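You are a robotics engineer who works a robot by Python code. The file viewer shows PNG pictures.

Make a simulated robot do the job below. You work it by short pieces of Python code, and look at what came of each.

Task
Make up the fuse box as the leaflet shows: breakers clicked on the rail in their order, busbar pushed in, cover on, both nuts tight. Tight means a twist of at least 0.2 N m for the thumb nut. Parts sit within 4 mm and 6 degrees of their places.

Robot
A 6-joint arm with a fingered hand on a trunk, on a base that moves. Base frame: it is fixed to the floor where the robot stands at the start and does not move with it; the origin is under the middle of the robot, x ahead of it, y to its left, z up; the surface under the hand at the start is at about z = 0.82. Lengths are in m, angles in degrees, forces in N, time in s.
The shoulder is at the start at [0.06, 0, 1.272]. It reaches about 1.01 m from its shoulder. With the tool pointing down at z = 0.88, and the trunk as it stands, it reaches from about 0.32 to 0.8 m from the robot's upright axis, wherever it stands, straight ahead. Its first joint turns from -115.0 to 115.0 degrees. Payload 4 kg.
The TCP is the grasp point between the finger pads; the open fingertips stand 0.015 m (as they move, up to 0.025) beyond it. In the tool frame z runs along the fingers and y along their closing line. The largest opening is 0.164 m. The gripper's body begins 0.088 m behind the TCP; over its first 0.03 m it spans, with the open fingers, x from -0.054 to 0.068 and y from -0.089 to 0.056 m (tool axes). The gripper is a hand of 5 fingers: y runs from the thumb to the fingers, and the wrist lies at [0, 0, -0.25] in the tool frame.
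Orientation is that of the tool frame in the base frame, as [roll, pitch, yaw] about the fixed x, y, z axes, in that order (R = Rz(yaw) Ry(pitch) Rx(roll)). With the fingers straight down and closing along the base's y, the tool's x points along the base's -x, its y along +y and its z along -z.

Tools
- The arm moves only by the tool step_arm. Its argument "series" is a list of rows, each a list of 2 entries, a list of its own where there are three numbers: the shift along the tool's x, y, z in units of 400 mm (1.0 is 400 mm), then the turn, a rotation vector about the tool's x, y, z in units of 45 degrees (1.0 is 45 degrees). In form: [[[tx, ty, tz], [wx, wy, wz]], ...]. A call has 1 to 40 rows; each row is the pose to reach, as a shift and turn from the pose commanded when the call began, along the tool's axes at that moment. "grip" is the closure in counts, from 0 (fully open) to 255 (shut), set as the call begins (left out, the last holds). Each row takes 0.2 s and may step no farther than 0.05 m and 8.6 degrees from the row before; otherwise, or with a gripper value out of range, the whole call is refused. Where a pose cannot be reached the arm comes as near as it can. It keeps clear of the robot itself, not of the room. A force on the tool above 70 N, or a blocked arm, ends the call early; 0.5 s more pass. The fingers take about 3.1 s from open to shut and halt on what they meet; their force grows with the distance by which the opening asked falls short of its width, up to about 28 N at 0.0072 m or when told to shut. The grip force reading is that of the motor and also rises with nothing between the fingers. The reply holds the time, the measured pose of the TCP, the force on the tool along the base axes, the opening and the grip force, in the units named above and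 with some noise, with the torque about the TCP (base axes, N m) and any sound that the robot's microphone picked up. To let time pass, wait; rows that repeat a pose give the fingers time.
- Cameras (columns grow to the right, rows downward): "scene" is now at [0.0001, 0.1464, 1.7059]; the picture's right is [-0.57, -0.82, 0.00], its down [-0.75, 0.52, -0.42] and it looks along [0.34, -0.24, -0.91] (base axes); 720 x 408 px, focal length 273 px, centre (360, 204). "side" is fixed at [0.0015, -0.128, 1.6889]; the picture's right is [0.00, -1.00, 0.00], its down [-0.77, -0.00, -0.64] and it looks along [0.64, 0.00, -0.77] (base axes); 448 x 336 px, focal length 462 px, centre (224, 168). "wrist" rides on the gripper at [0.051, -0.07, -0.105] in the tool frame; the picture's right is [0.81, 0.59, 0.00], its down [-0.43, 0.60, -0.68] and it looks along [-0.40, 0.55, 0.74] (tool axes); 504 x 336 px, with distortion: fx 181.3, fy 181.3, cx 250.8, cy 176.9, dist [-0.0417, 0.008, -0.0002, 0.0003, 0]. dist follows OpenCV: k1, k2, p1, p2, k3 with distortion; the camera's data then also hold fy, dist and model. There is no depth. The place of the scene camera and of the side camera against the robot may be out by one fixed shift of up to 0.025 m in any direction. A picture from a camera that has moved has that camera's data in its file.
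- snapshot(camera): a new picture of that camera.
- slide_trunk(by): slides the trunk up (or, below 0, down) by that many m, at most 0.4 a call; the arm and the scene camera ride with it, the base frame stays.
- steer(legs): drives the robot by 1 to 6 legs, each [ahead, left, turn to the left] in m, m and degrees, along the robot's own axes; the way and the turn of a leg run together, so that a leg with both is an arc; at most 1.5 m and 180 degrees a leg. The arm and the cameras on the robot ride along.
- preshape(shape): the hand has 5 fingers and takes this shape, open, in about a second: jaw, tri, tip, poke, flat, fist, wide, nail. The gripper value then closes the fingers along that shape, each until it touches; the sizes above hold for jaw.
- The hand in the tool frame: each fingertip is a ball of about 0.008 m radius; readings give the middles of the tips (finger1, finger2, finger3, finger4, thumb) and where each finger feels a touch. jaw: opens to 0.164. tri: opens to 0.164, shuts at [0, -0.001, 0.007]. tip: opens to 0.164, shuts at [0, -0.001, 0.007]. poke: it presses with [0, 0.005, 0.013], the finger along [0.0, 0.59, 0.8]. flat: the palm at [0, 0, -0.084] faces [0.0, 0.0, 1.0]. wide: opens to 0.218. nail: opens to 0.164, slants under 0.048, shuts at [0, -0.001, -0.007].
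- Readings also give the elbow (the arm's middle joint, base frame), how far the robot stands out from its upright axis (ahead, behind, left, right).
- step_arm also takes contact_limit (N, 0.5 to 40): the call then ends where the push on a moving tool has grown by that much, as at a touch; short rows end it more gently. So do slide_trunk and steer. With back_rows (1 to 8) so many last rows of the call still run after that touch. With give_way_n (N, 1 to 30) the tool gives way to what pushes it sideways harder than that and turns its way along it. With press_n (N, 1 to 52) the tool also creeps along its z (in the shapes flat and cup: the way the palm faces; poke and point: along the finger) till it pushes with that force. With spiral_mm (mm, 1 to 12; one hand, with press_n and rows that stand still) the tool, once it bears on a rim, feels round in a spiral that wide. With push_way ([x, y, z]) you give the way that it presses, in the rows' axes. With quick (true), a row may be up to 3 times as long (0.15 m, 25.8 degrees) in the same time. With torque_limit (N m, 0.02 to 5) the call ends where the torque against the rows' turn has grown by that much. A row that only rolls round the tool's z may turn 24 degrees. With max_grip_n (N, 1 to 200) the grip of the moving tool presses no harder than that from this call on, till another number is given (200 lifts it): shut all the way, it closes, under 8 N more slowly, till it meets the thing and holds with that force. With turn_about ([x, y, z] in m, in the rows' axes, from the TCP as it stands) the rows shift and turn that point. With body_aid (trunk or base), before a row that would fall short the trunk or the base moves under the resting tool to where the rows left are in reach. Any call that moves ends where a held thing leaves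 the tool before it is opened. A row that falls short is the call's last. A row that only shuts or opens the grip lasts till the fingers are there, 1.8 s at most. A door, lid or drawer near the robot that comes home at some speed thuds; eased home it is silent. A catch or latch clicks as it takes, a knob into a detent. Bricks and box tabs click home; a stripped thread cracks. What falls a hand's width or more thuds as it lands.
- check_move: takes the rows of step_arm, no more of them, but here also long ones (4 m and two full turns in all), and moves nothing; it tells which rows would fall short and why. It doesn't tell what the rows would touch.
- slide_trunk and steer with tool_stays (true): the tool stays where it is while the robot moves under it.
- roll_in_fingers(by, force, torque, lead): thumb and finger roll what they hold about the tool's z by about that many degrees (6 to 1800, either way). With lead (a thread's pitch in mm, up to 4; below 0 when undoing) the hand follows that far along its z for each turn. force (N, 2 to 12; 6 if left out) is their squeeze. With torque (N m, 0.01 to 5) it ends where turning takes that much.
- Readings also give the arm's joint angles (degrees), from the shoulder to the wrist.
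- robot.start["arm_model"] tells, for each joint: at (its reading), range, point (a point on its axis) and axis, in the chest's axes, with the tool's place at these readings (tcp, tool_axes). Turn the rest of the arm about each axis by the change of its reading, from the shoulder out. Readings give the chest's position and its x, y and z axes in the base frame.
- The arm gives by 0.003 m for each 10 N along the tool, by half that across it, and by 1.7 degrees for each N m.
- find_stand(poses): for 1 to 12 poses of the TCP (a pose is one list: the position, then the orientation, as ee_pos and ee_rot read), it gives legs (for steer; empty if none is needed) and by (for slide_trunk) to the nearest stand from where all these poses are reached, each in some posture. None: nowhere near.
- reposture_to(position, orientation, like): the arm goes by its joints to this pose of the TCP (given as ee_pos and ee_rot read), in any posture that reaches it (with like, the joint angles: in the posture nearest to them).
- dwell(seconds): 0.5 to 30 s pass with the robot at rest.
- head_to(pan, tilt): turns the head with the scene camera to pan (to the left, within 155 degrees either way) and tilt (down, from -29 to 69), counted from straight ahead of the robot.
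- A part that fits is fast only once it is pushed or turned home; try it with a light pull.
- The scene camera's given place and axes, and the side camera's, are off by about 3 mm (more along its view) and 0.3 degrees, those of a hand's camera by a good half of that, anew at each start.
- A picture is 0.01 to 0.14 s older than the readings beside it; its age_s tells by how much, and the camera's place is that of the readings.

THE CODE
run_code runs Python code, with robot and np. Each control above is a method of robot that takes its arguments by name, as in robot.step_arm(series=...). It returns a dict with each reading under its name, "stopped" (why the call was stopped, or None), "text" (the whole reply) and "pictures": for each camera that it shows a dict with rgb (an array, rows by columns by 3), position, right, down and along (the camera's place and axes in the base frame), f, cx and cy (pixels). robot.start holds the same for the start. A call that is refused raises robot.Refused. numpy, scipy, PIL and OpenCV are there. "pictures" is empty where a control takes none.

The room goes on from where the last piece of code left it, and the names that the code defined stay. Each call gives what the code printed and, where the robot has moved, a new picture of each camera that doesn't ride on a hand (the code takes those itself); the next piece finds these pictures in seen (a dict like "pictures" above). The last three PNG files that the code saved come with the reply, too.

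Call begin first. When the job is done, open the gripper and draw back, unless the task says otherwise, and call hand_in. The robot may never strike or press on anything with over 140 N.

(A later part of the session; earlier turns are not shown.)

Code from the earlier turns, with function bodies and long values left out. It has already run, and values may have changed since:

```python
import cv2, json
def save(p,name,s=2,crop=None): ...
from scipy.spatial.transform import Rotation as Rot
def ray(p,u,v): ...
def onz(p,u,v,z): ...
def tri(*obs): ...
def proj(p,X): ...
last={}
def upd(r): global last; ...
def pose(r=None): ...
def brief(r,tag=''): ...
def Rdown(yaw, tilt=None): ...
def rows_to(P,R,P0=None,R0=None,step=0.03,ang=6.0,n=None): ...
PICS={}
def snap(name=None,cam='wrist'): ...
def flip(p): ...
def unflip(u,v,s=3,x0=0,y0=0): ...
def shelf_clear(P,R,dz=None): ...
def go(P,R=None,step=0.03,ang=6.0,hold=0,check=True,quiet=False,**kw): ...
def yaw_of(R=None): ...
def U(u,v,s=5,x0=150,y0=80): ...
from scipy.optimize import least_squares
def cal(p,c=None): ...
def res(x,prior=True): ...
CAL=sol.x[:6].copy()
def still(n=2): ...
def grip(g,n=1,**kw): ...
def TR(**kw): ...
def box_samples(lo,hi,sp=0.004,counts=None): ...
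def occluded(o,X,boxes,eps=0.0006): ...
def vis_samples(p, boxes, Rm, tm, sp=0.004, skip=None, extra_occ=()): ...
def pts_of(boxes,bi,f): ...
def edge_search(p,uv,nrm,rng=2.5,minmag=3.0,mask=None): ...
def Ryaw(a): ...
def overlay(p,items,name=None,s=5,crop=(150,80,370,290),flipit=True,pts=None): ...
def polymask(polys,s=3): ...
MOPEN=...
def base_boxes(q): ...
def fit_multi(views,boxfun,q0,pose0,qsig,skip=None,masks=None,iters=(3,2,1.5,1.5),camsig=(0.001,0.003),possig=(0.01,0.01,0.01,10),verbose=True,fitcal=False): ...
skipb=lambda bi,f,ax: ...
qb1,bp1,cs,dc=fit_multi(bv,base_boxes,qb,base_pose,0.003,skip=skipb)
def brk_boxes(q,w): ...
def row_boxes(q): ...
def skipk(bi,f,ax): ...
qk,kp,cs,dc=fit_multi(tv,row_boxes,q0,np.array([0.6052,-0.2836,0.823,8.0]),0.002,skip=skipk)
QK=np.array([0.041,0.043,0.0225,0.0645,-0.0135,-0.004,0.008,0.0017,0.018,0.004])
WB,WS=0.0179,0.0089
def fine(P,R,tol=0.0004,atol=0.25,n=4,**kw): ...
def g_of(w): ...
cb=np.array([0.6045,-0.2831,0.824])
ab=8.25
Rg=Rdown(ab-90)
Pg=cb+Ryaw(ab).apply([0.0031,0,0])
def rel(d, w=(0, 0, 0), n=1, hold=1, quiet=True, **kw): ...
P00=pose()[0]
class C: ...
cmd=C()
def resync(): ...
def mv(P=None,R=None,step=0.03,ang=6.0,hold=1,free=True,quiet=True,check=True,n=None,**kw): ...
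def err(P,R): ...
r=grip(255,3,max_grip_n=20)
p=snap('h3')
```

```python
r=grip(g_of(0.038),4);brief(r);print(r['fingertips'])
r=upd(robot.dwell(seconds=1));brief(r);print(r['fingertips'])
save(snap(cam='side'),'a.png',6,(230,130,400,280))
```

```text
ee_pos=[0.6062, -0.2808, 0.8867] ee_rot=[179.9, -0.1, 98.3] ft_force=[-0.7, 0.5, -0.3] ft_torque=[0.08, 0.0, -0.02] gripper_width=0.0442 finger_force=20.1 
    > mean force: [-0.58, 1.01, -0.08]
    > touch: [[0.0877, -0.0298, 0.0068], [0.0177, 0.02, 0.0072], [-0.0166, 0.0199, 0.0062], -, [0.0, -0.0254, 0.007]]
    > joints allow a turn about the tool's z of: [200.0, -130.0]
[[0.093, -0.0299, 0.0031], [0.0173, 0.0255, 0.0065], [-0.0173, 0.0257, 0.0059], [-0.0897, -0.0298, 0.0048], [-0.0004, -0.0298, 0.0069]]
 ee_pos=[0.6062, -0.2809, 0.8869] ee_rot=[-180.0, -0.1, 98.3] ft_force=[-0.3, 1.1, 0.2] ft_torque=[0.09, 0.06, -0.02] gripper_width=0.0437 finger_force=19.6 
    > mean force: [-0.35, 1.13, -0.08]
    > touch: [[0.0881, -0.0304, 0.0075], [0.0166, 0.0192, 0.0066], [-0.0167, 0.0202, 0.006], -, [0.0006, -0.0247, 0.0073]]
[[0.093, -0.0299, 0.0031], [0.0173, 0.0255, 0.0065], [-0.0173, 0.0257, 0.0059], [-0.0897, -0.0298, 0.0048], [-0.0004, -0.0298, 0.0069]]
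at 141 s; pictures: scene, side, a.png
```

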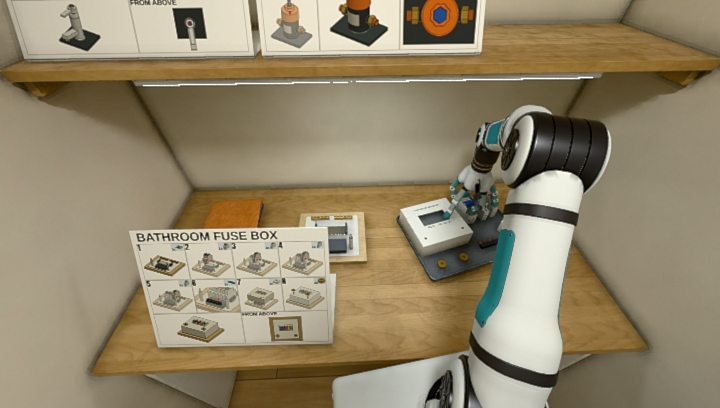

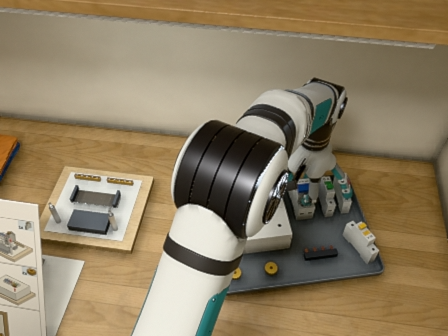

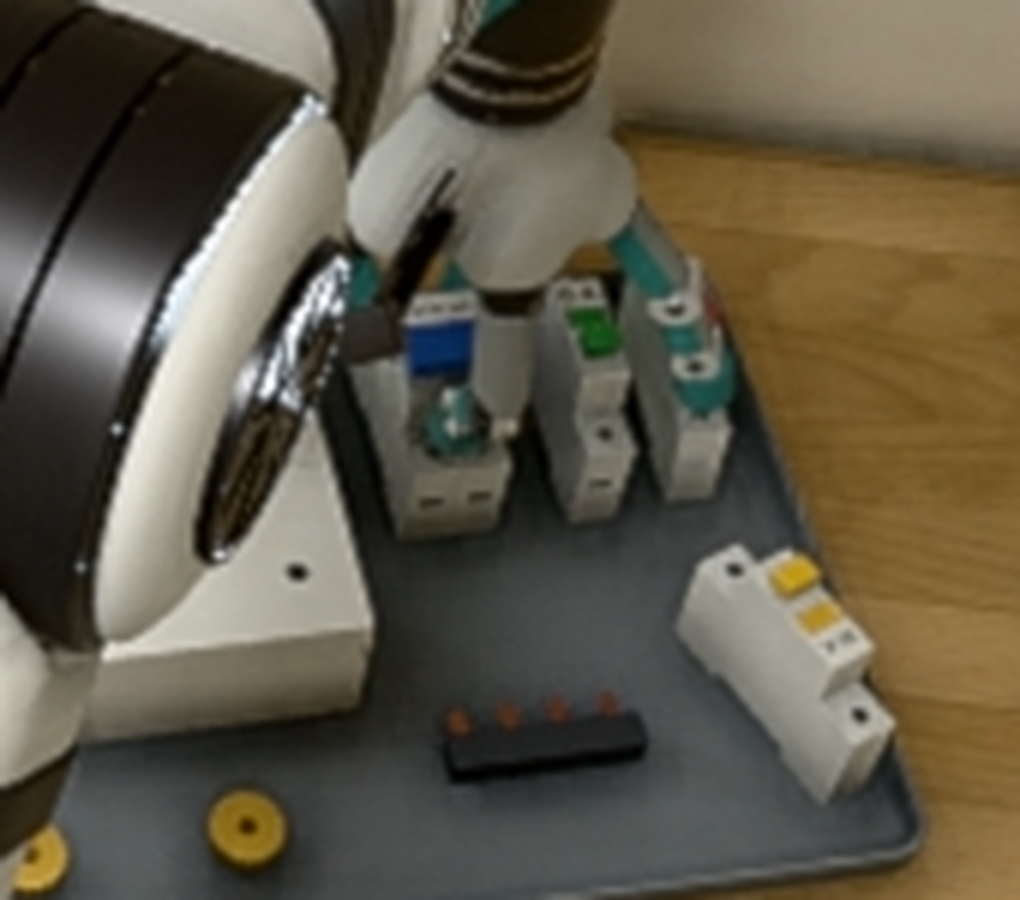

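```python
r=mv(cmd.P+[0,0,0.012],step=0.004,quiet=False,hold=3);print(r['fingertips'])
r=mv(cmd.P+[0,0,0.045],step=0.01,quiet=False,hold=3);print(r['fingertips'])
p=snap('h4');save(flip(p),'a.png',5,(150,80,370,290))
```

```text
ee_pos=[0.6077, -0.283, 0.8983] ee_rot=[179.9, 0.0, 98.3] ft_force=[-0.2, 0.5, -2.0] ft_torque=[-0.01, 0.03, 0.02] gripper_width=0.0436 finger_force=20.1 
    > mean force: [-0.08, -0.18, -2.02]
    > touch: [-, [0.0172, 0.0192, 0.0061], [-0.0166, 0.0186, 0.0063], -, [-0.0003, -0.0263, 0.007]]
    > joints allow a turn about the tool's z of: [200.0, -130.0]
[[0.0899, -0.0296, 0.006], [0.0161, 0.0237, 0.0051], [-0.0171, 0.0237, 0.0056], [-0.0892, -0.0303, 0.0051], [-0.0001, -0.0317, 0.0067]]
 ee_pos=[0.6065, -0.2819, 0.9432] ee_rot=[179.9, 0.0, 98.3] ft_force=[-0.3, 0.0, -2.4] ft_torque=[0.0, -0.05, 0.01] gripper_width=0.0434 finger_force=20.2 
    > mean force: [-0.31, -0.27, -2.01]
    > touch: [-, [0.0167, 0.0187, 0.0074], [-0.0179, 0.0188, 0.0061], -, [-0.0005, -0.0259, 0.007]]
    > joints allow a turn about the tool's z of: [200.0, -130.0]
[[0.0899, -0.0296, 0.006], [0.0169, 0.024, 0.0066], [-0.0185, 0.024, 0.0053], [-0.0892, -0.0303, 0.0051], [-0.0001, -0.0317, 0.0067]]
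at 144 s; pictures: scene, side, a.png
```

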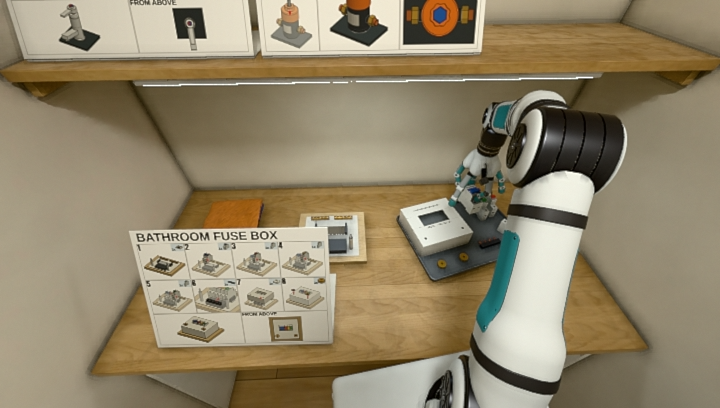

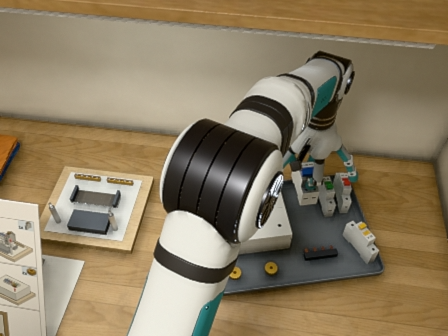

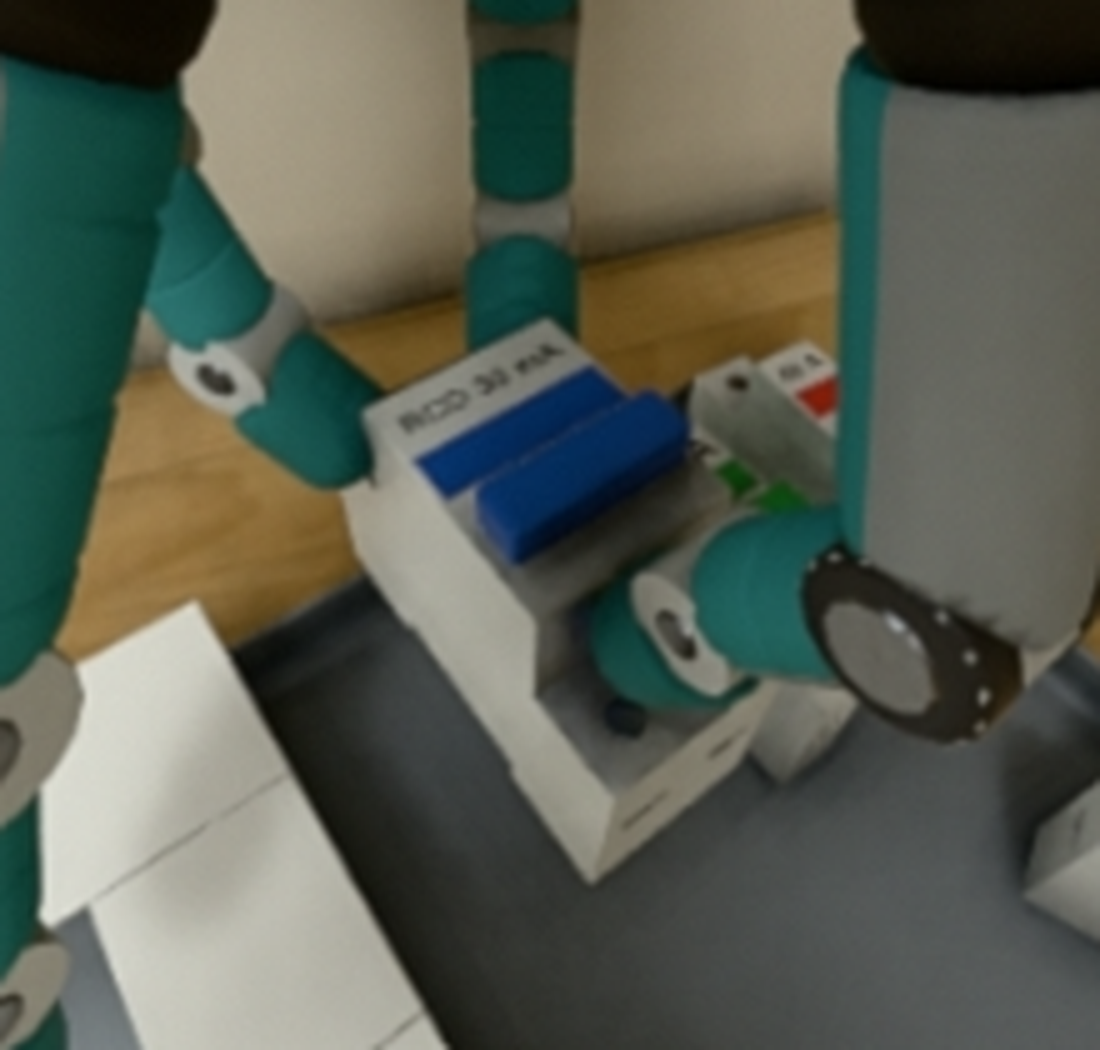

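```python
QB=qb1.copy();BP=bp1.copy();RB=Ryaw(BP[3]);N2=RB.apply([1,0,0]);T2=RB.apply([0,1,0])
def B(n,t,z): return BP[:3]+RB.apply([n,t,z])
def handmask(p,polys5=()):
    im=p['rgb'].astype(float);r,g,b=im[...,0],im[...,1],im[...,2]
    teal=(g>r*1.35+4)&(b>r*1.2+3)&(b<g*1.15)&(b>g*0.7)
    m=np.ascontiguousarray(teal[::-1,::-1]).astype(np.uint8)
    m=cv2.morphologyEx(m,cv2.MORPH_OPEN,np.ones((3,3),np.uint8))
    for pl in polys5: cv2.fillPoly(m,[np.round(np.array(pl)/5+[150,80]).astype(np.int32)],1)
    m[:95,100:410]=1
    return cv2.dilate(m,np.ones((5,5),np.uint8))[::-1,::-1].astype(bool)
def fit6(p,boxes,Rm,tm,mask,sig=(0.003,0.003,0.003,3,3,3),iters=(4,2.5,1.5,1.5),skip=None,occ=None,pivot=(0,0,0),sp=0.002,minmag=3.0):
    c=cal(p);sig=np.array(sig,float);y=np.zeros(6);pv=np.array(pivot,float)
    def ps(y):
        x=y*sig;R2=Rm*Rot.from_rotvec(x[3:],degrees=True)
        return R2,tm+Rm.apply(pv+x[:3])-R2.apply(pv)
    for rng in iters:
        R2,t2=ps(y)
        bi,f,ax=vis_samples(c,boxes,R2,t2,sp=sp,skip=skip);X=pts_of(boxes,bi,f)
        keep=np.ones(len(X),bool)
        for ob,oR,ot in (occ or []):
            keep&=~occluded(oR.inv().apply(c['position']-ot),oR.inv().apply(R2.apply(X)+t2-ot),[(np.array(l)-0.0015,np.array(h)+0.0015) for l,h in ob])
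        X=X[keep];ax=ax[keep]
        uv=proj(c,R2.apply(X)+t2);d=proj(c,R2.apply(X+np.eye(3)[ax]*0.001)+t2)-uv;d/=np.linalg.norm(d,axis=1)[:,None];n=np.stack([-d[:,1],d[:,0]],1)
        e,ok,mag=edge_search(p,uv,n,rng,minmag=minmag,mask=mask);X,n,e,w=X[ok],n[ok],e[ok],np.clip(mag[ok]/15,0.3,1)
        def rs(y):
            R2,t2=ps(y);r=((proj(c,R2.apply(X)+t2)-e)*n).sum(1)*w/0.4
            return np.r_[np.sign(r)*np.sqrt(np.log1p(r*r)),y*1.5]
        s=least_squares(rs,y,max_nfev=20);y=s.x
    return ps(y)+(len(X),)
def inbase(R,t,Rb=None,tb=None):
    Rb=RB if Rb is None else Rb;tb=BP[:3] if tb is None else tb
    return np.round(Rb.inv().apply(t-tb)*1000,1),np.round((Rb.inv()*R).as_rotvec(degrees=True),2)
PG=[[(590,620),(640,560),(720,510),(835,490),(845,60),(1300,0),(1400,700),(1030,740),(950,750),(830,690),(680,715),(610,680)],
    [(-200,0),(190,60),(185,170),(275,280),(385,385),(340,490),(240,420),(170,350),(140,300),(60,640),(85,760),(40,830),(70,1050),(-300,1300)],[(460,0),(580,0),(580,330),(465,350)]]
# in-hand guess: breaker frame in the tool frame
Rh=Rdown(-90).inv();th=np.array([0,-0.0036,0.063])
def held(): 
    P,R=pose();return R*Rh,P+R.apply(th)
def fit_held(p,boxes,polys,**kw):
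    global Rh,th
    P,R=p['ee'];R2,t2,n=fit6(p,boxes,R*Rh,P+R.apply(th),handmask(p,polys),pivot=(0,0,0.055),**kw)
    Rh=R.inv()*R2;th=R.inv().apply(t2-P);return R2,t2,n
R2,t2,n=fit_held(p,brk_boxes(QK,WB),PG,skip=skipk);print(n,th,(Rdown(-90)*Rh).as_rotvec(degrees=True))
overlay(cal(p),[(brk_boxes(QK,WB),R2,t2,(255,0,255))],'a.png')
mv((0.53,-0.275,0.95),step=0.02);mv((0.52,-0.26,0.985),step=0.02);mv((0.53,0.0,0.985),Rdown(-98.3),step=0.025)
mv(B(0.0036,0.0,0)*[1,1,0]+[0,0,0.985-0.005]-N2*0.02,step=0.02);mv(B(0.0036,0.024,0.0955),step=0.015,hold=3,quiet=False)
p=snap('h5');R2,t2,n=fit_held(p,brk_boxes(QK,WB),PG,skip=skipk);print(n,th,(Rdown(-90)*Rh).as_rotvec(degrees=True))
Rb,tb,n=fit6(p,base_boxes(QB),RB,BP[:3],handmask(p,PG),sig=(.001,.001,.001,.2,.2,.3),skip=skipb,occ=[(brk_boxes(QK,WB),R2,t2)],iters=(2.5,1.5,1.5));print(n,inbase(Rb,tb),inbase(R2,t2,Rb,tb))
overlay(cal(p),[(brk_boxes(QK,WB),R2,t2,(255,0,255)),(base_boxes(QB),Rb,tb,(255,0,0))],'b.png')
```

```text
199 [-0.0024 -0.0031  0.0605] [-1.5544  0.6852 -0.2248]
 ee_pos=[0.611, 0.2004, 0.9429] ee_rot=[-179.9, -0.2, 81.9] ft_force=[-0.3, -0.3, -2.3] ft_torque=[0.0, 0.0, 0.02] gripper_width=0.043 finger_force=19.5 
    > mean force: [-0.01, 0.03, -2.26]
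    > touch: [-, [0.017, 0.0187, 0.007], [-0.0181, 0.019, 0.0068], -, [0.0, -0.026, 0.0071]]
    > joints allow a turn about the tool's z of: [140.0, -200.0]
261 [-0.0022 -0.0005  0.0657] [ 0.1548 -0.3167 -0.2707]
640 (array([ 0.3,  0.6, -1.8]), array([0.05, 0.08, 0.06])) (array([ 2.6, 21.6, 31.5]), array([ 0.3 , -0.3 , -0.11]))
at 154 s; pictures: scene, side, a.png, b.png
```

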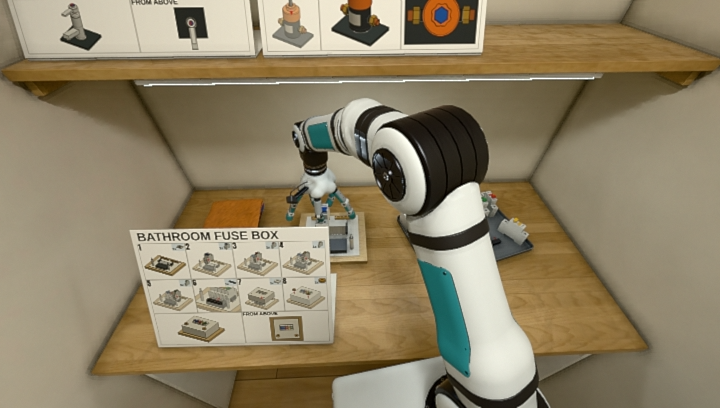

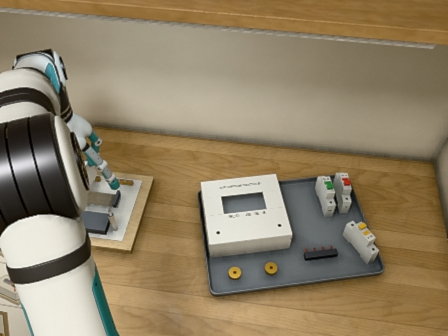

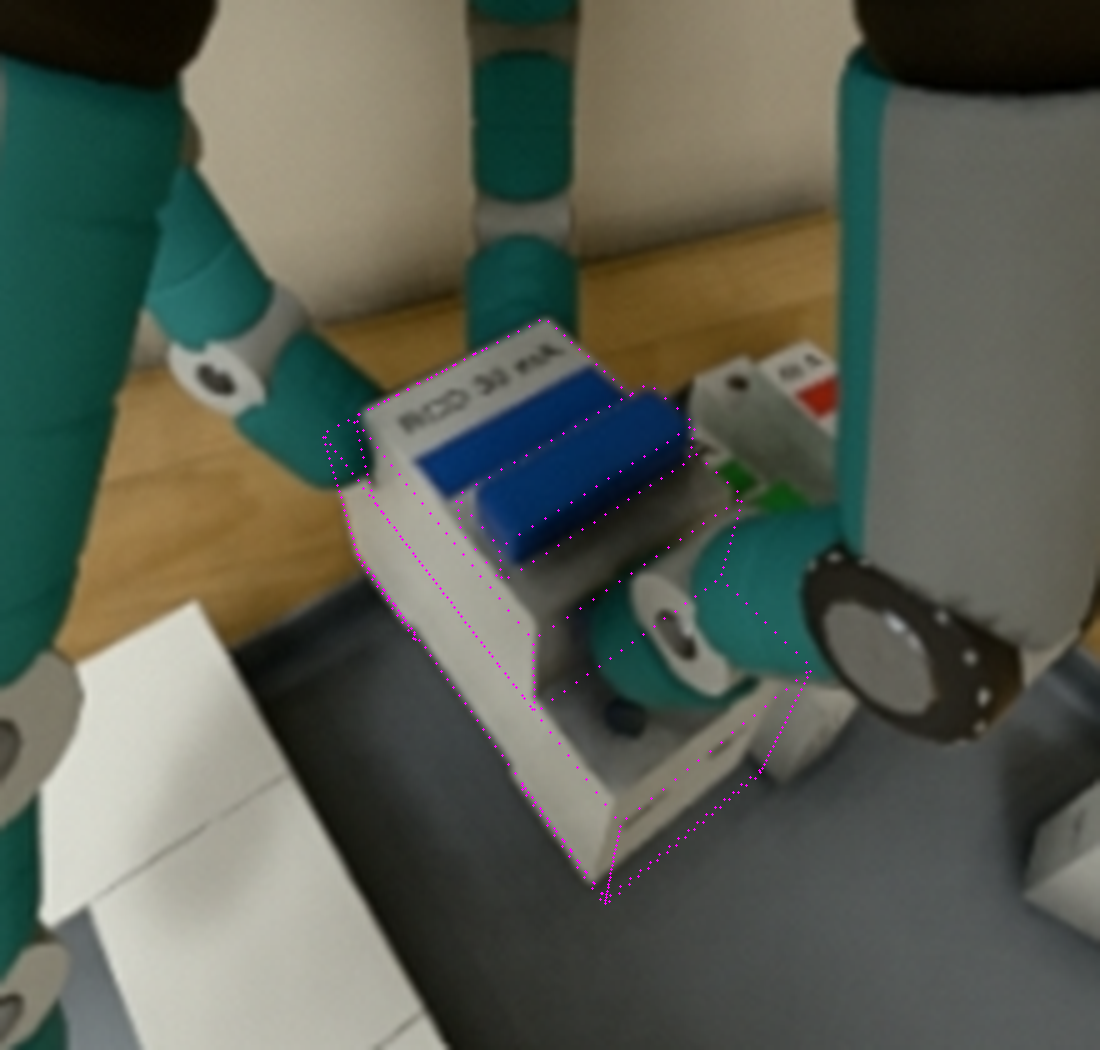

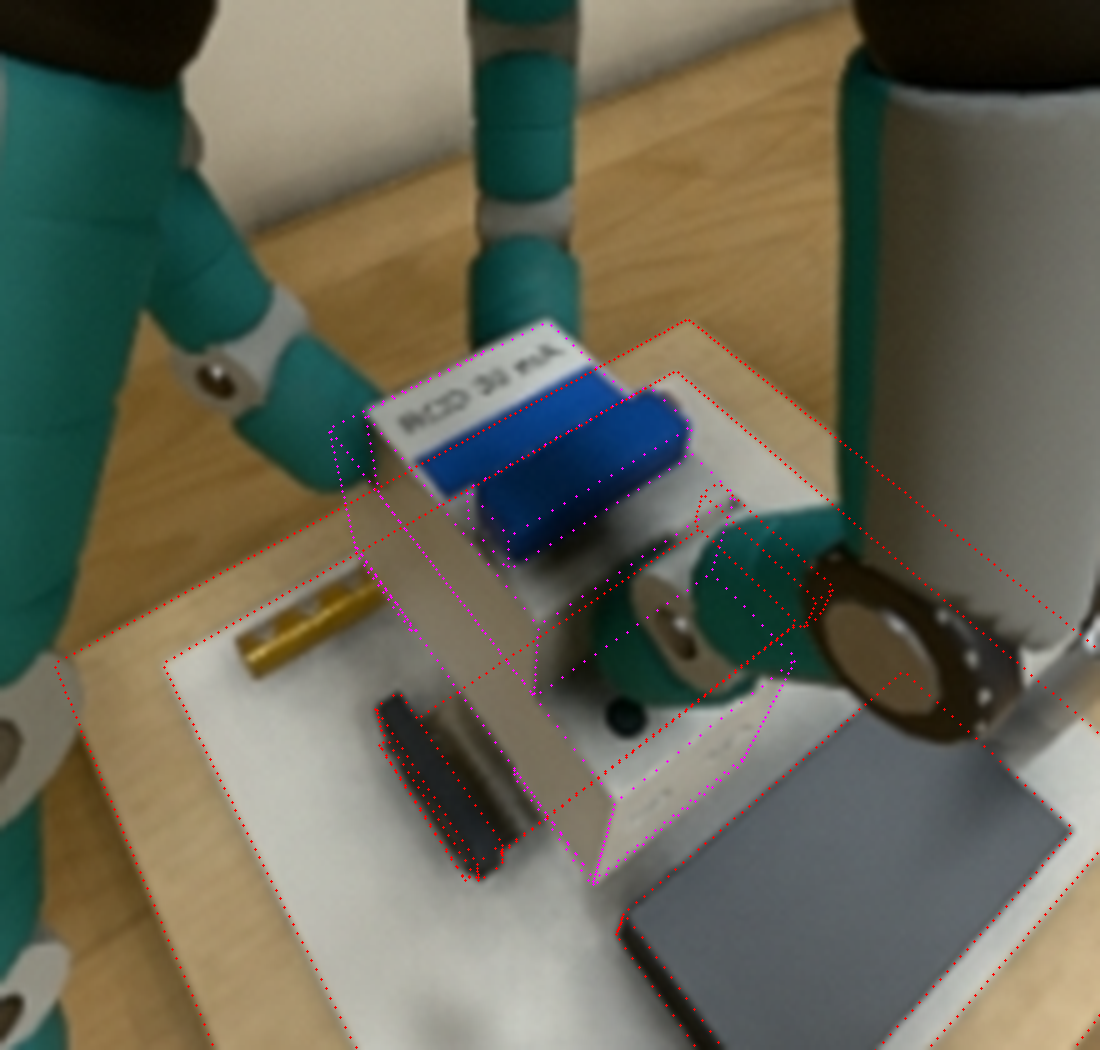

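```python
def fit_cal(groups,c0,iters=(3,2,1.5,1.5),camsig=(0.0007,0.002),calsig=(0.002,0.002,0.004,0.003,0.003,0.003)):
    # groups: dict(views,boxfun,q,pose,qsig,skip,masks)
    x00=[c0];sig=[calsig];idx=[];k=6
    for g in groups:
        nq=len(g['q']);nv=len(g['views']);idx.append((k,nq,nv));k+=nq+4+6*nv
        x00+=[g['q'],g['pose'],np.zeros(6*nv)];sig+=[np.broadcast_to(g['qsig'],(nq,)),(0.01,0.01,0.01,5),np.tile([camsig[0]]*3+[camsig[1]]*3,nv)]
    x00=np.concatenate(x00);sig=np.concatenate(sig);x=x00.copy()
    def parts(x,g,ix):
        k,nq,nv=ix;cs=[]
        for i,v in enumerate(g['views']):
            b=cal(v,x[:6]);b['calibrated']=False;cs.append(cal(b,x[k+nq+4+6*i:k+nq+10+6*i]))
        return g['boxfun'](x[k:k+nq]),Ryaw(x[k+nq+3]),x[k+nq:k+nq+3],cs
    for rng in iters:
        obs=[]
        for g,ix in zip(groups,idx):
            bx,Rm,tm,cs=parts(x,g,ix);o=[]
            for i,c in enumerate(cs):
                bi,f,ax=vis_samples(c,bx,Rm,tm,sp=0.005,skip=g['skip'])
                X=pts_of(bx,bi,f);uv=proj(c,Rm.apply(X)+tm);d=proj(c,Rm.apply(X+np.eye(3)[ax]*0.001)+tm)-uv
                d/=np.linalg.norm(d,axis=1)[:,None];n=np.stack([-d[:,1],d[:,0]],1)
                e,ok,mag=edge_search(g['views'][i],uv,n,rng,mask=g['masks'][i])
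                o.append((bi[ok],f[ok],n[ok],e[ok],np.clip(mag[ok]/15,0.3,1)))
            obs.append(o)
        def rs(y):
            x=x00+y*sig;o=[]
            for g,ix,ob in zip(groups,idx,obs):
                bx,Rm,tm,cs=parts(x,g,ix)
                for c,(bi,f,n,e,w) in zip(cs,ob): o.append(((proj(c,Rm.apply(pts_of(bx,bi,f))+tm)-e)*n).sum(1)*w/0.3)
            r=np.concatenate(o);r=np.sign(r)*np.sqrt(np.log1p(r*r))
            return np.r_[r,y*2.0]
        s=least_squares(rs,(x-x00)/sig,max_nfev=10);x=x00+s.x*sig
    sd=np.sqrt(np.diag(np.linalg.inv(s.jac.T@s.jac)))*sig*2
    print('cal',x[:3]*1000,np.degrees(x[3:6]),'sd',sd[:3]*1000)
    out=[]
    for k,nq,nv in idx:
        print(x[k:k+nq]*1000,x[k+nq:k+nq+4]);d=x[k+nq+4:k+nq+4+6*nv].reshape(-1,6);print(np.round(np.c_[d[:,:3]*1000,np.degrees(d[:,3:])],2))
        out.append((x[k:k+nq],x[k+nq:k+nq+4]))
    return x[:6],out
PICS['st']=robot_start_wrist if 'robot_start_wrist' in globals() else None
PH=[[(640,680),(690,620),(760,580),(880,540),(850,60),(1300,0),(1400,900),(1030,810),(900,760),(750,780),(660,740)],
    [(-200,0),(160,60),(160,190),(250,290),(340,400),(280,480),(180,410),(115,350),(60,420),(0,560),(-300,1300)],[(460,0),(580,0),(580,340),(465,345)]]
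G1=dict(views=[PICS[k] for k in ('b0','b1','b2','b3','b4','b5','b6','b7')],boxfun=base_boxes,q=QB,pose=BP,qsig=0.003,skip=skipb,masks=[MOPEN]*8)
qk0=np.r_[QK,0,-0.055,0,-0.0997,0];qs=np.array([.002]*6+[.002,.002,1e-5,1e-5]+[.002]*4+[.001])
G2=dict(views=[PICS[k] for k in ('t0','t1','t2','h1','h2')],boxfun=row_boxes,q=qk0,pose=kp,qsig=qs,skip=skipk,masks=[MOPEN]*3+[handmask(PICS[k],PH) for k in ('h1','h2')])
c_new,out=fit_cal([G1,G2],CAL)
```

```text
cal [ 1.2155 -0.3991 -1.6914] [-0.1479  0.0646  0.002 ] sd [0.4227 1.6553 1.893 ]
[  45.8144    5.9673   19.4997   13.6733   17.3806  -85.8314  -42.7767  -49.6083   33.7551   11.099    -7.3917  -93.881    69.683    86.8183
  -10.4948 -111.7297   87.7522  109.8114] [ 0.604   0.1772  0.8464 -8.2924]
[[ 0.06  0.11  0.11  0.02 -0.03 -0.  ]
 [ 0.28  0.13 -0.07  0.07 -0.03  0.04]
 [-0.   -0.14 -0.95  0.01 -0.04  0.03]
 [-0.26  0.09 -0.34 -0.   -0.05 -0.01]
 [-0.54  0.17  0.86  0.    0.04 -0.08]
 [ 0.04  0.14  0.09 -0.07  0.02 -0.03]
 [-0.53  0.26  0.6  -0.09 -0.05 -0.03]
 [ 0.31 -0.62 -0.17  0.04  0.09  0.05]]
[ 40.9517  42.7276  22.3381  64.4674 -14.2621  -5.2274   8.1716   2.3013  18.       4.      -0.0817 -55.0959  -0.1066 -99.9378   0.0426] [ 0.605  -0.2833  0.8239  8.2369]
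[[-0.46 -0.45  0.12  0.07 -0.03  0.01]
 [ 0.16  0.04  0.22 -0.04  0.04  0.07]
 [ 0.58  0.23  0.36 -0.06  0.06  0.01]
 [ 0.16  0.01 -0.74  0.02 -0.   -0.04]
 [ 0.17  0.   -0.12 -0.03 -0.01 -0.02]]
at 154 s; pictures: none, as the robot has not moved
```

```python
CAL=c_new.copy();QB,BP=out[0];RB=Ryaw(BP[3]);N2=RB.apply([1,0,0]);T2=RB.apply([0,1,0]);kp=out[1][1]
QK[:8]=[0.041,0.043,0.0224,0.0645,-0.0142,-0.0052,0.008,0.0023]
Rh=Rdown(-90).inv();th=np.array([-0.0006,-0.0033,0.063])
def tool_for(n,t,z,yaw=0):
    Ro=RB*Ryaw(yaw);R=Ro*Rh.inv();return B(n,t,z)-R.apply(th),R
def look_rel(boxes,polys,name='a.png',sig=(0.001,0.001,0.001,2,2,2),others=(),skip=skipk,pivot=(0,0,0.055),crop=(150,80,370,290)):
    p=snap();P,R=p['ee'];m=handmask(p,polys)
    R2,t2,n=fit6(p,boxes,R*Rh,P+R.apply(th),m,sig=sig,pivot=pivot,skip=skip)
    Rb,tb,nb=fit6(p,base_boxes(QB),RB,BP[:3],m,sig=(.001,.001,.001,.2,.2,.3),skip=skipb,occ=[(boxes,R2,t2)]+list(others),iters=(2.5,1.5,1.5))
    print('kin',*inbase(R*Rh,P+R.apply(th)),'| vis rel',*inbase(R2,t2,Rb,tb),'| base',*inbase(Rb,tb),n,nb)
    if name: overlay(cal(p),[(boxes,R2,t2,(255,0,255)),(base_boxes(QB),Rb,tb,(255,0,0))],name,crop=crop)
    return p,R2,t2,Rb,tb
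mv(*tool_for(0,0.024,0.02),step=0.005,quiet=False)
mv(*tool_for(0,0.024,0.005),step=0.003,contact_limit=3,quiet=False)
o=look_rel(brk_boxes(QK,WB),PG)
```

```text
ee_pos=[0.6107, 0.1993, 0.9303] ee_rot=[-179.9, -0.2, 81.9] ft_force=[-0.6, -0.3, -2.0] ft_torque=[0.06, -0.01, 0.01] gripper_width=0.043 finger_force=19.9 
    > touch: [-, [0.0172, 0.0199, 0.0061], [-0.0175, 0.0193, 0.0059], -, [0.0005, -0.026, 0.0062]]
    > joints allow a turn about the tool's z of: [140.0, -200.0]
 ee_pos=[0.6108, 0.2009, 0.9133] ee_rot=[-179.9, -0.2, 81.9] ft_force=[0.4, 0.5, -2.4] ft_torque=[0.01, -0.03, -0.01] gripper_width=0.0438 finger_force=20.1 
    > touch: [-, [0.0172, 0.0192, 0.0074], [-0.0182, 0.0192, 0.0052], -, [-0.0006, -0.0261, 0.0069]]
    > joints allow a turn about the tool's z of: [140.0, -200.0]
kin [-0.1 24.   3.9] [0.2  0.1  0.19] | vis rel [ 1.6 23.9  4. ] [-0.24  0.25 -0.03] | base [-0.5 -0.3 -0.4] [0.02 0.04 0.19] 255 615
at 157 s; pictures: scene, side, a.png
```

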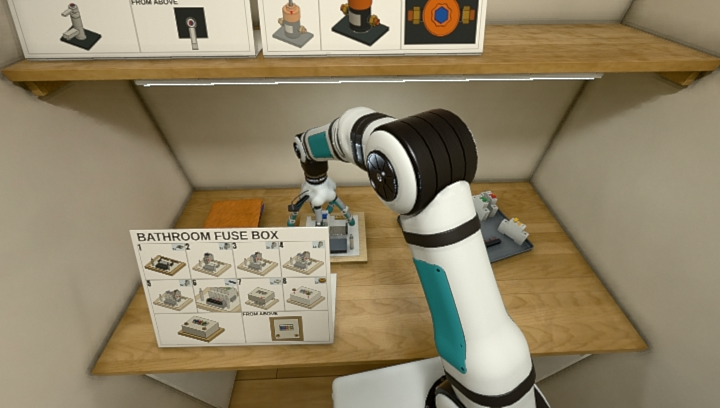

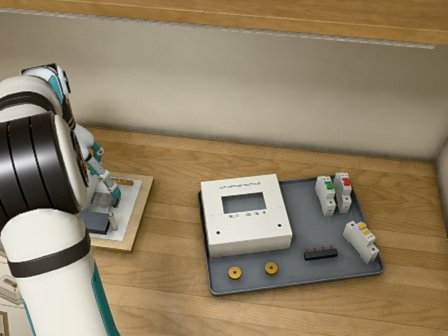

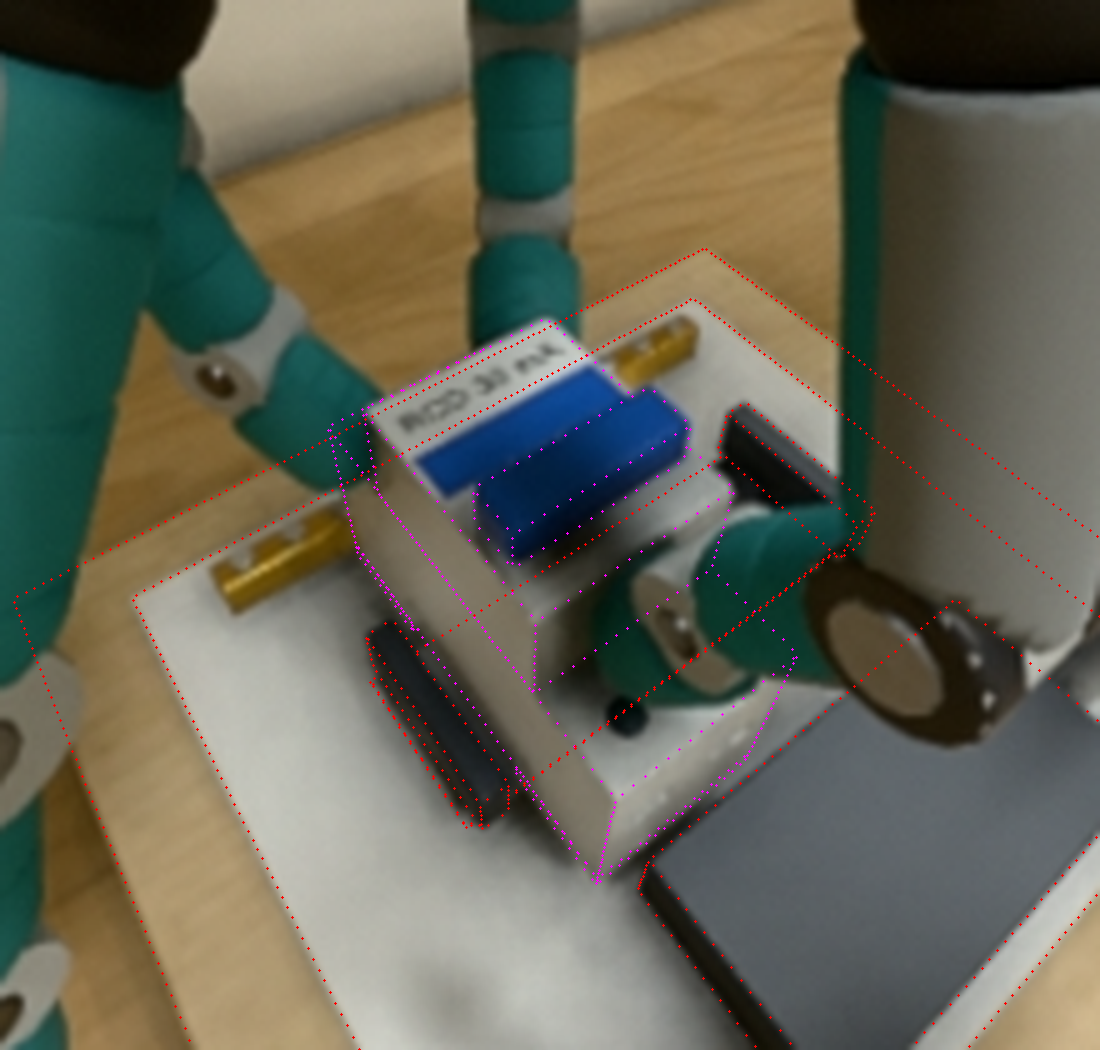

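```python
def fb(r=None):
    r=r or last
    f=np.array(r.get('mean force',r['ft_force']),float);return np.round(RB.inv().apply(f),1)
def kin(): return inbase(*held())
print(last.keys())
for t in (0.026,0.027,0.028):
    r=mv(*tool_for(-0.0007,t,0.004),hold=4,free=False);print(t,*kin(),fb(r),r['ft_torque'])
```

```text
dict_keys(['stopped', 'text', 'clock', 'ee_pos', 'ee_rot', 'ft_force', 'ft_torque', 'gripper_width', 'finger_force', 'shape', 'fingertips', 'touch', 'joint angles', 'elbow', "joints allow a turn about the tool's z of", 'trunk travel left (down, up)', 'robot x, y, heading', 'stands out', 'chest position', 'chest axes', 'head pan, tilt', 'pictures'])
0.026 [-1.7 26.3  4.8] [0.2  0.1  0.19] [-0.2  0.1 -2.1] [-0.01, 0.0, 0.0]
0.027 [-1.5 29.7  4.2] [0.2  0.1  0.19] [-0.1  0.1 -1.9] [0.0, -0.01, 0.02]
0.028 [-2.1 27.5  5.4] [0.2  0.1  0.19] [-0.  -0.  -2.1] [-0.01, 0.01, -0.01]
at 160 s; pictures: scene, side
```

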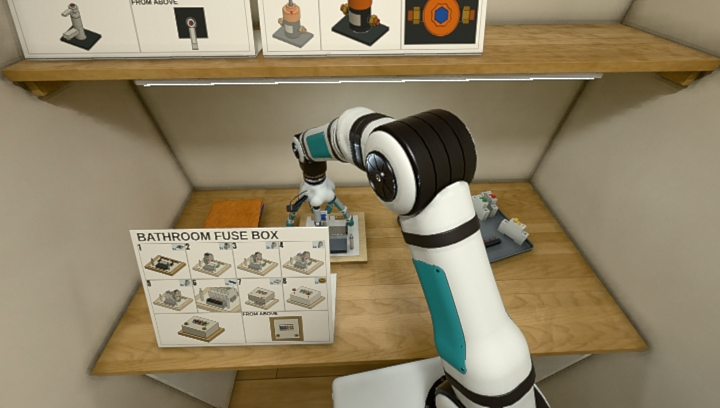

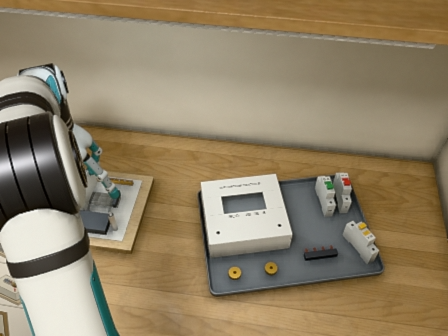

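```python
o=look_rel(brk_boxes(QK,WB),PG,None)
for t in (0.029,0.030):
    r=mv(*tool_for(-0.0003,t,0.004),hold=4,free=False);print(t,*kin(),fb(r),r['ft_torque'],r['touch'])
    o=look_rel(brk_boxes(QK,WB),PG)
```

```text
kin [-2.1 27.5  5.4] [0.2  0.1  0.19] | vis rel [-0.1 26.8  5. ] [-0.55  0.26 -0.26] | base [ 0.6 -0.8 -0.1] [-0.04  0.07  0.01] 274 598
0.029 [-1.3 28.4  4.5] [0.1  0.1  0.19] [ 0.1 -0.4 -2.2] [-0.03, 0.01, -0.02] [None, [0.0179, 0.0192, 0.0073], [-0.0181, 0.0187, 0.0068], None, [0.001, -0.026, 0.0073]]
kin [-1.3 28.4  4.5] [0.1  0.1  0.19] | vis rel [ 0.6 27.5  4.2] [-0.96  0.22 -0.24] | base [-0.4 -0.9 -0.9] [-0.04 -0.04 -0.02] 269 600
0.03 [-1.3 29.5  3. ] [-0.    0.1   0.09] [ 0.3 -1.4 -2. ] [-0.1, -0.04, 0.07] [None, [0.0172, 0.0191, 0.0076], [-0.0184, 0.0193, 0.0056], None, [-0.0001, -0.0258, 0.0065]]
kin [-1.3 29.5  3. ] [-0.    0.1   0.09] | vis rel [ 0.8 27.2  3.9] [-1.75  0.19 -0.01] | base [-1.3  0.1 -0.4] [ 0.   -0.01  0.06] 261 598
at 162 s; pictures: scene, side, a.png
```

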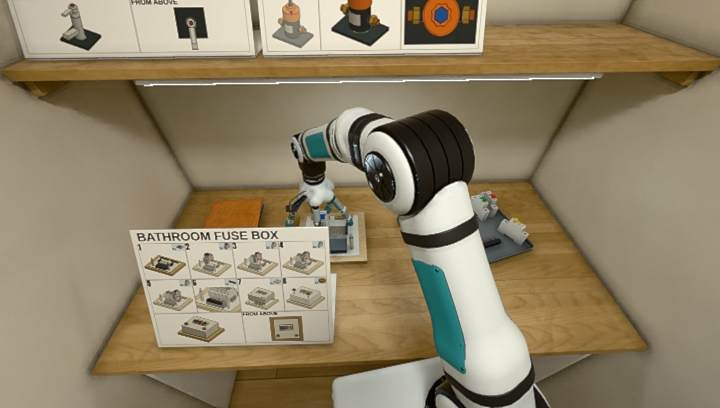

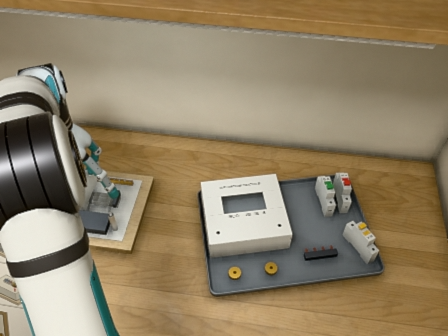

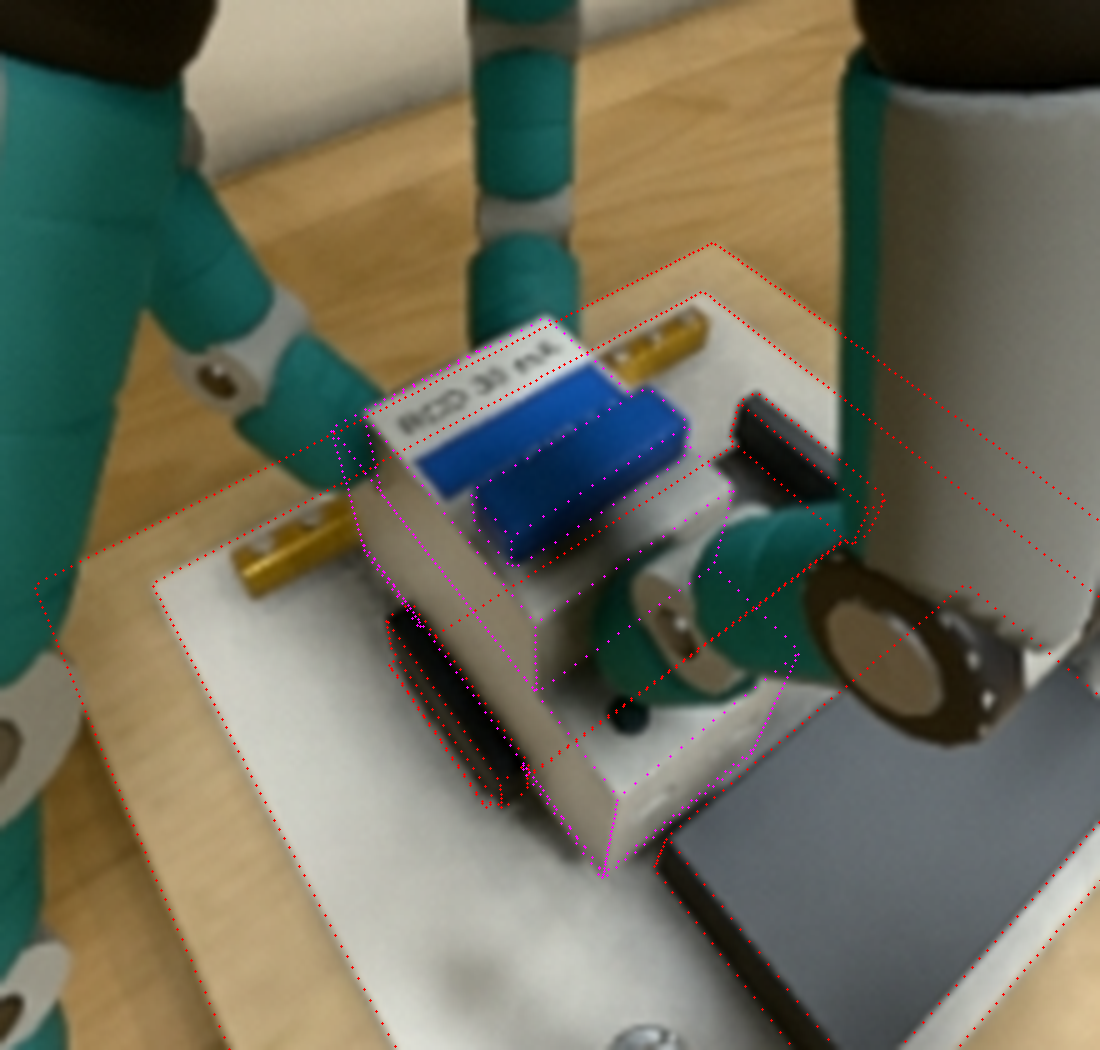

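```python
for z in (0.002,0.0,-0.002,-0.004,-0.006):
    r=mv(*tool_for(-0.0003,0.0283,z),hold=3,free=False);print(z,*kin(),fb(r),r['ft_torque'])
    print('   ',[l for l in r['text'].split('\n') if 'sound' in l or 'heard' in l or 'click' in l])
    if fb(r)[2]>8: break
o=look_rel(brk_boxes(QK,WB),PG)
```

```text
0.002 [-0.7 29.4  2. ] [0.1  0.1  0.09] [-0.  -0.2 -2. ] [0.0, -0.02, -0.02]
    []
0.0 [-1.1 30.2  1.8] [0.1  0.1  0.09] [-0.  -0.1 -1.9] [0.01, 0.04, 0.0]
    []
-0.002 [-0.8 29.9 -2. ] [0.1  0.1  0.09] [-0.1 -0.8 -1.7] [0.0, 0.04, 0.01]
    []
-0.004 [-2.1 28.9 -3.1] [0.1  0.1  0.09] [-0.4 -1.  -1.7] [-0.03, 0.03, -0.03]
    []
-0.006 [-2.6 28.9 -5.6] [0.1  0.2  0.09] [-1.5 -1.2  0.3] [0.0, 0.06, 0.02]
    []
kin [-2.6 28.9 -5.6] [0.1  0.2  0.09] | vis rel [ 1.1 27.1 -5.1] [-0.51 -2.62  0.12] | base [ 0.   0.1 -0.3] [ 0.11 -0.04  0.  ] 205 594
at 169 s; pictures: scene, side, a.png
```

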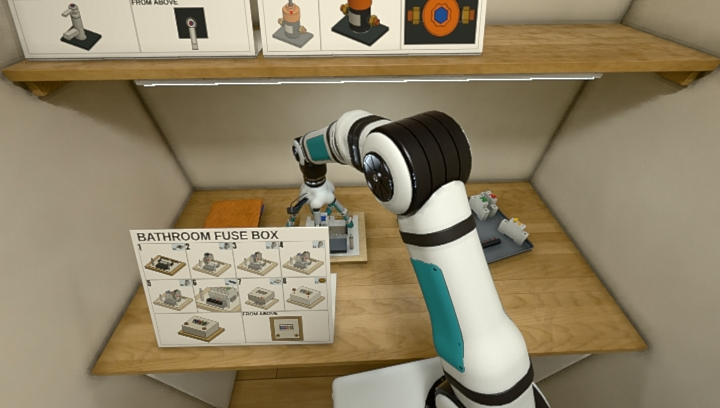

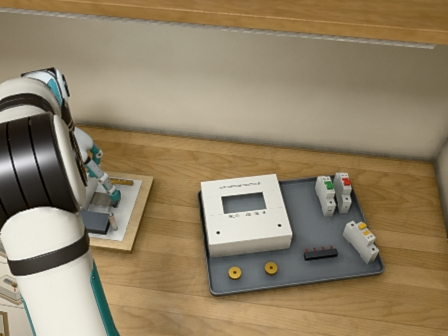

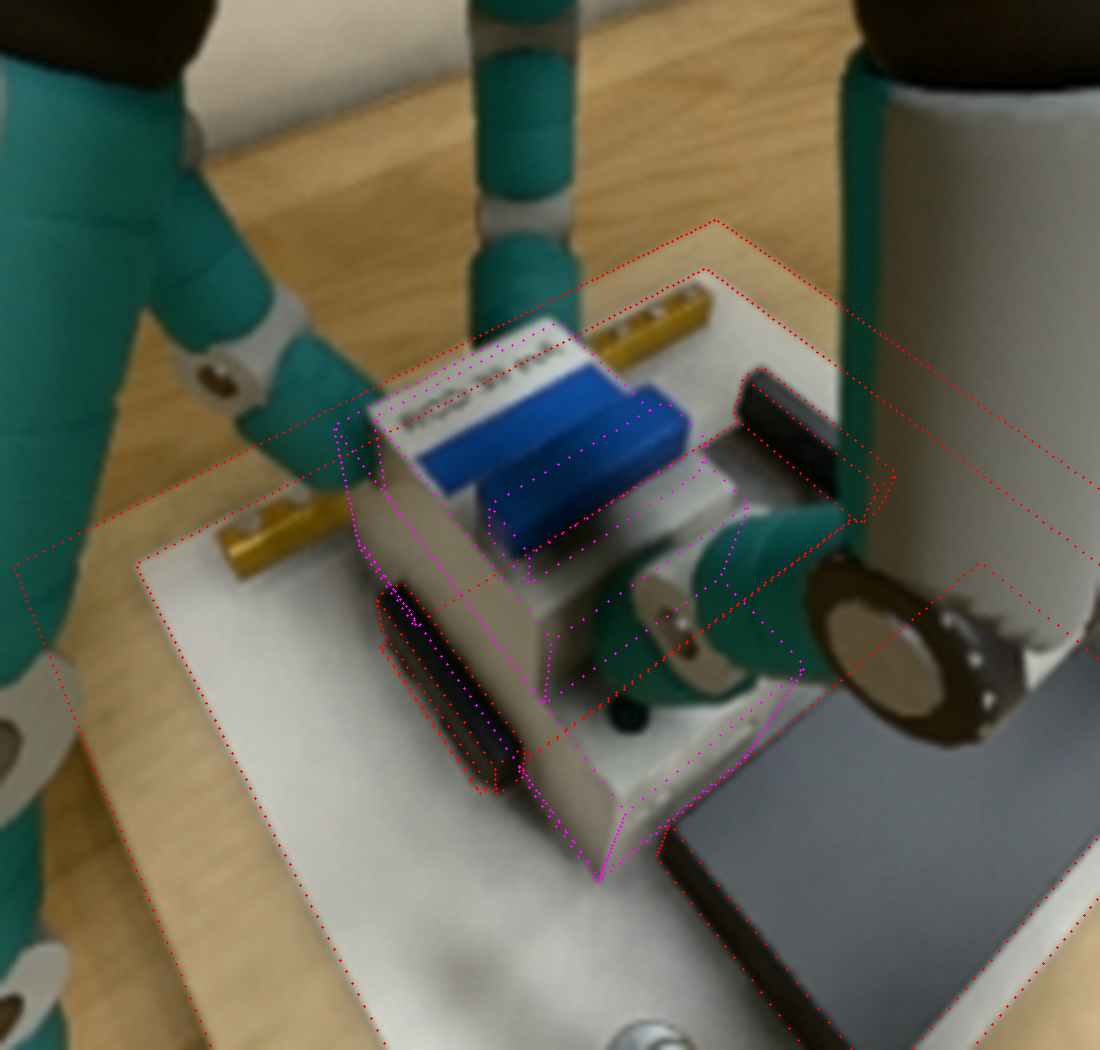

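```python
def sounds(r): return [l for l in r['text'].split('\n') if any(w in l for w in('sound','heard','click','micro'))]
for z in (-0.008,-0.010,-0.012,-0.014,-0.016):
    r=mv(*tool_for(-0.0003,0.028,z),hold=3,free=False);print(z,*kin(),fb(r),r['ft_torque'],sounds(r),r['fingertips'][4],r['touch'][4])
    if fb(r)[2]>20 or sounds(r): break
p=snap();save(flip(p),'a.png',5,(150,80,370,290))
```

```text
ee_pos=[0.6108, 0.2056, 0.9036] ee_rot=[-179.7, -0.1, 81.8] ft_force=[-4.3, -1.7, 5.0] ft_torque=[0.03, 0.16, 0.04] gripper_width=0.0445 finger_force=19.8 
    > mean force: [-3.85, -1.78, 4.71]
    > touch: [-, [0.0159, 0.0184, 0.0065], [-0.0194, 0.0175, 0.0067], -, [0.0003, -0.0273, 0.0079]]
    > joints allow a turn about the tool's z of: [140.0, -200.0]
    > heard: snap
-0.008 [-1.  28.5 -5.8] [0.1  0.3  0.09] [-3.6 -2.3  4.7] [0.03, 0.16, 0.04] ['heard: snap'] [0.0006, -0.0314, 0.0071] [0.0003, -0.0273, 0.0079]
at 170 s; pictures: scene, side, a.png
```

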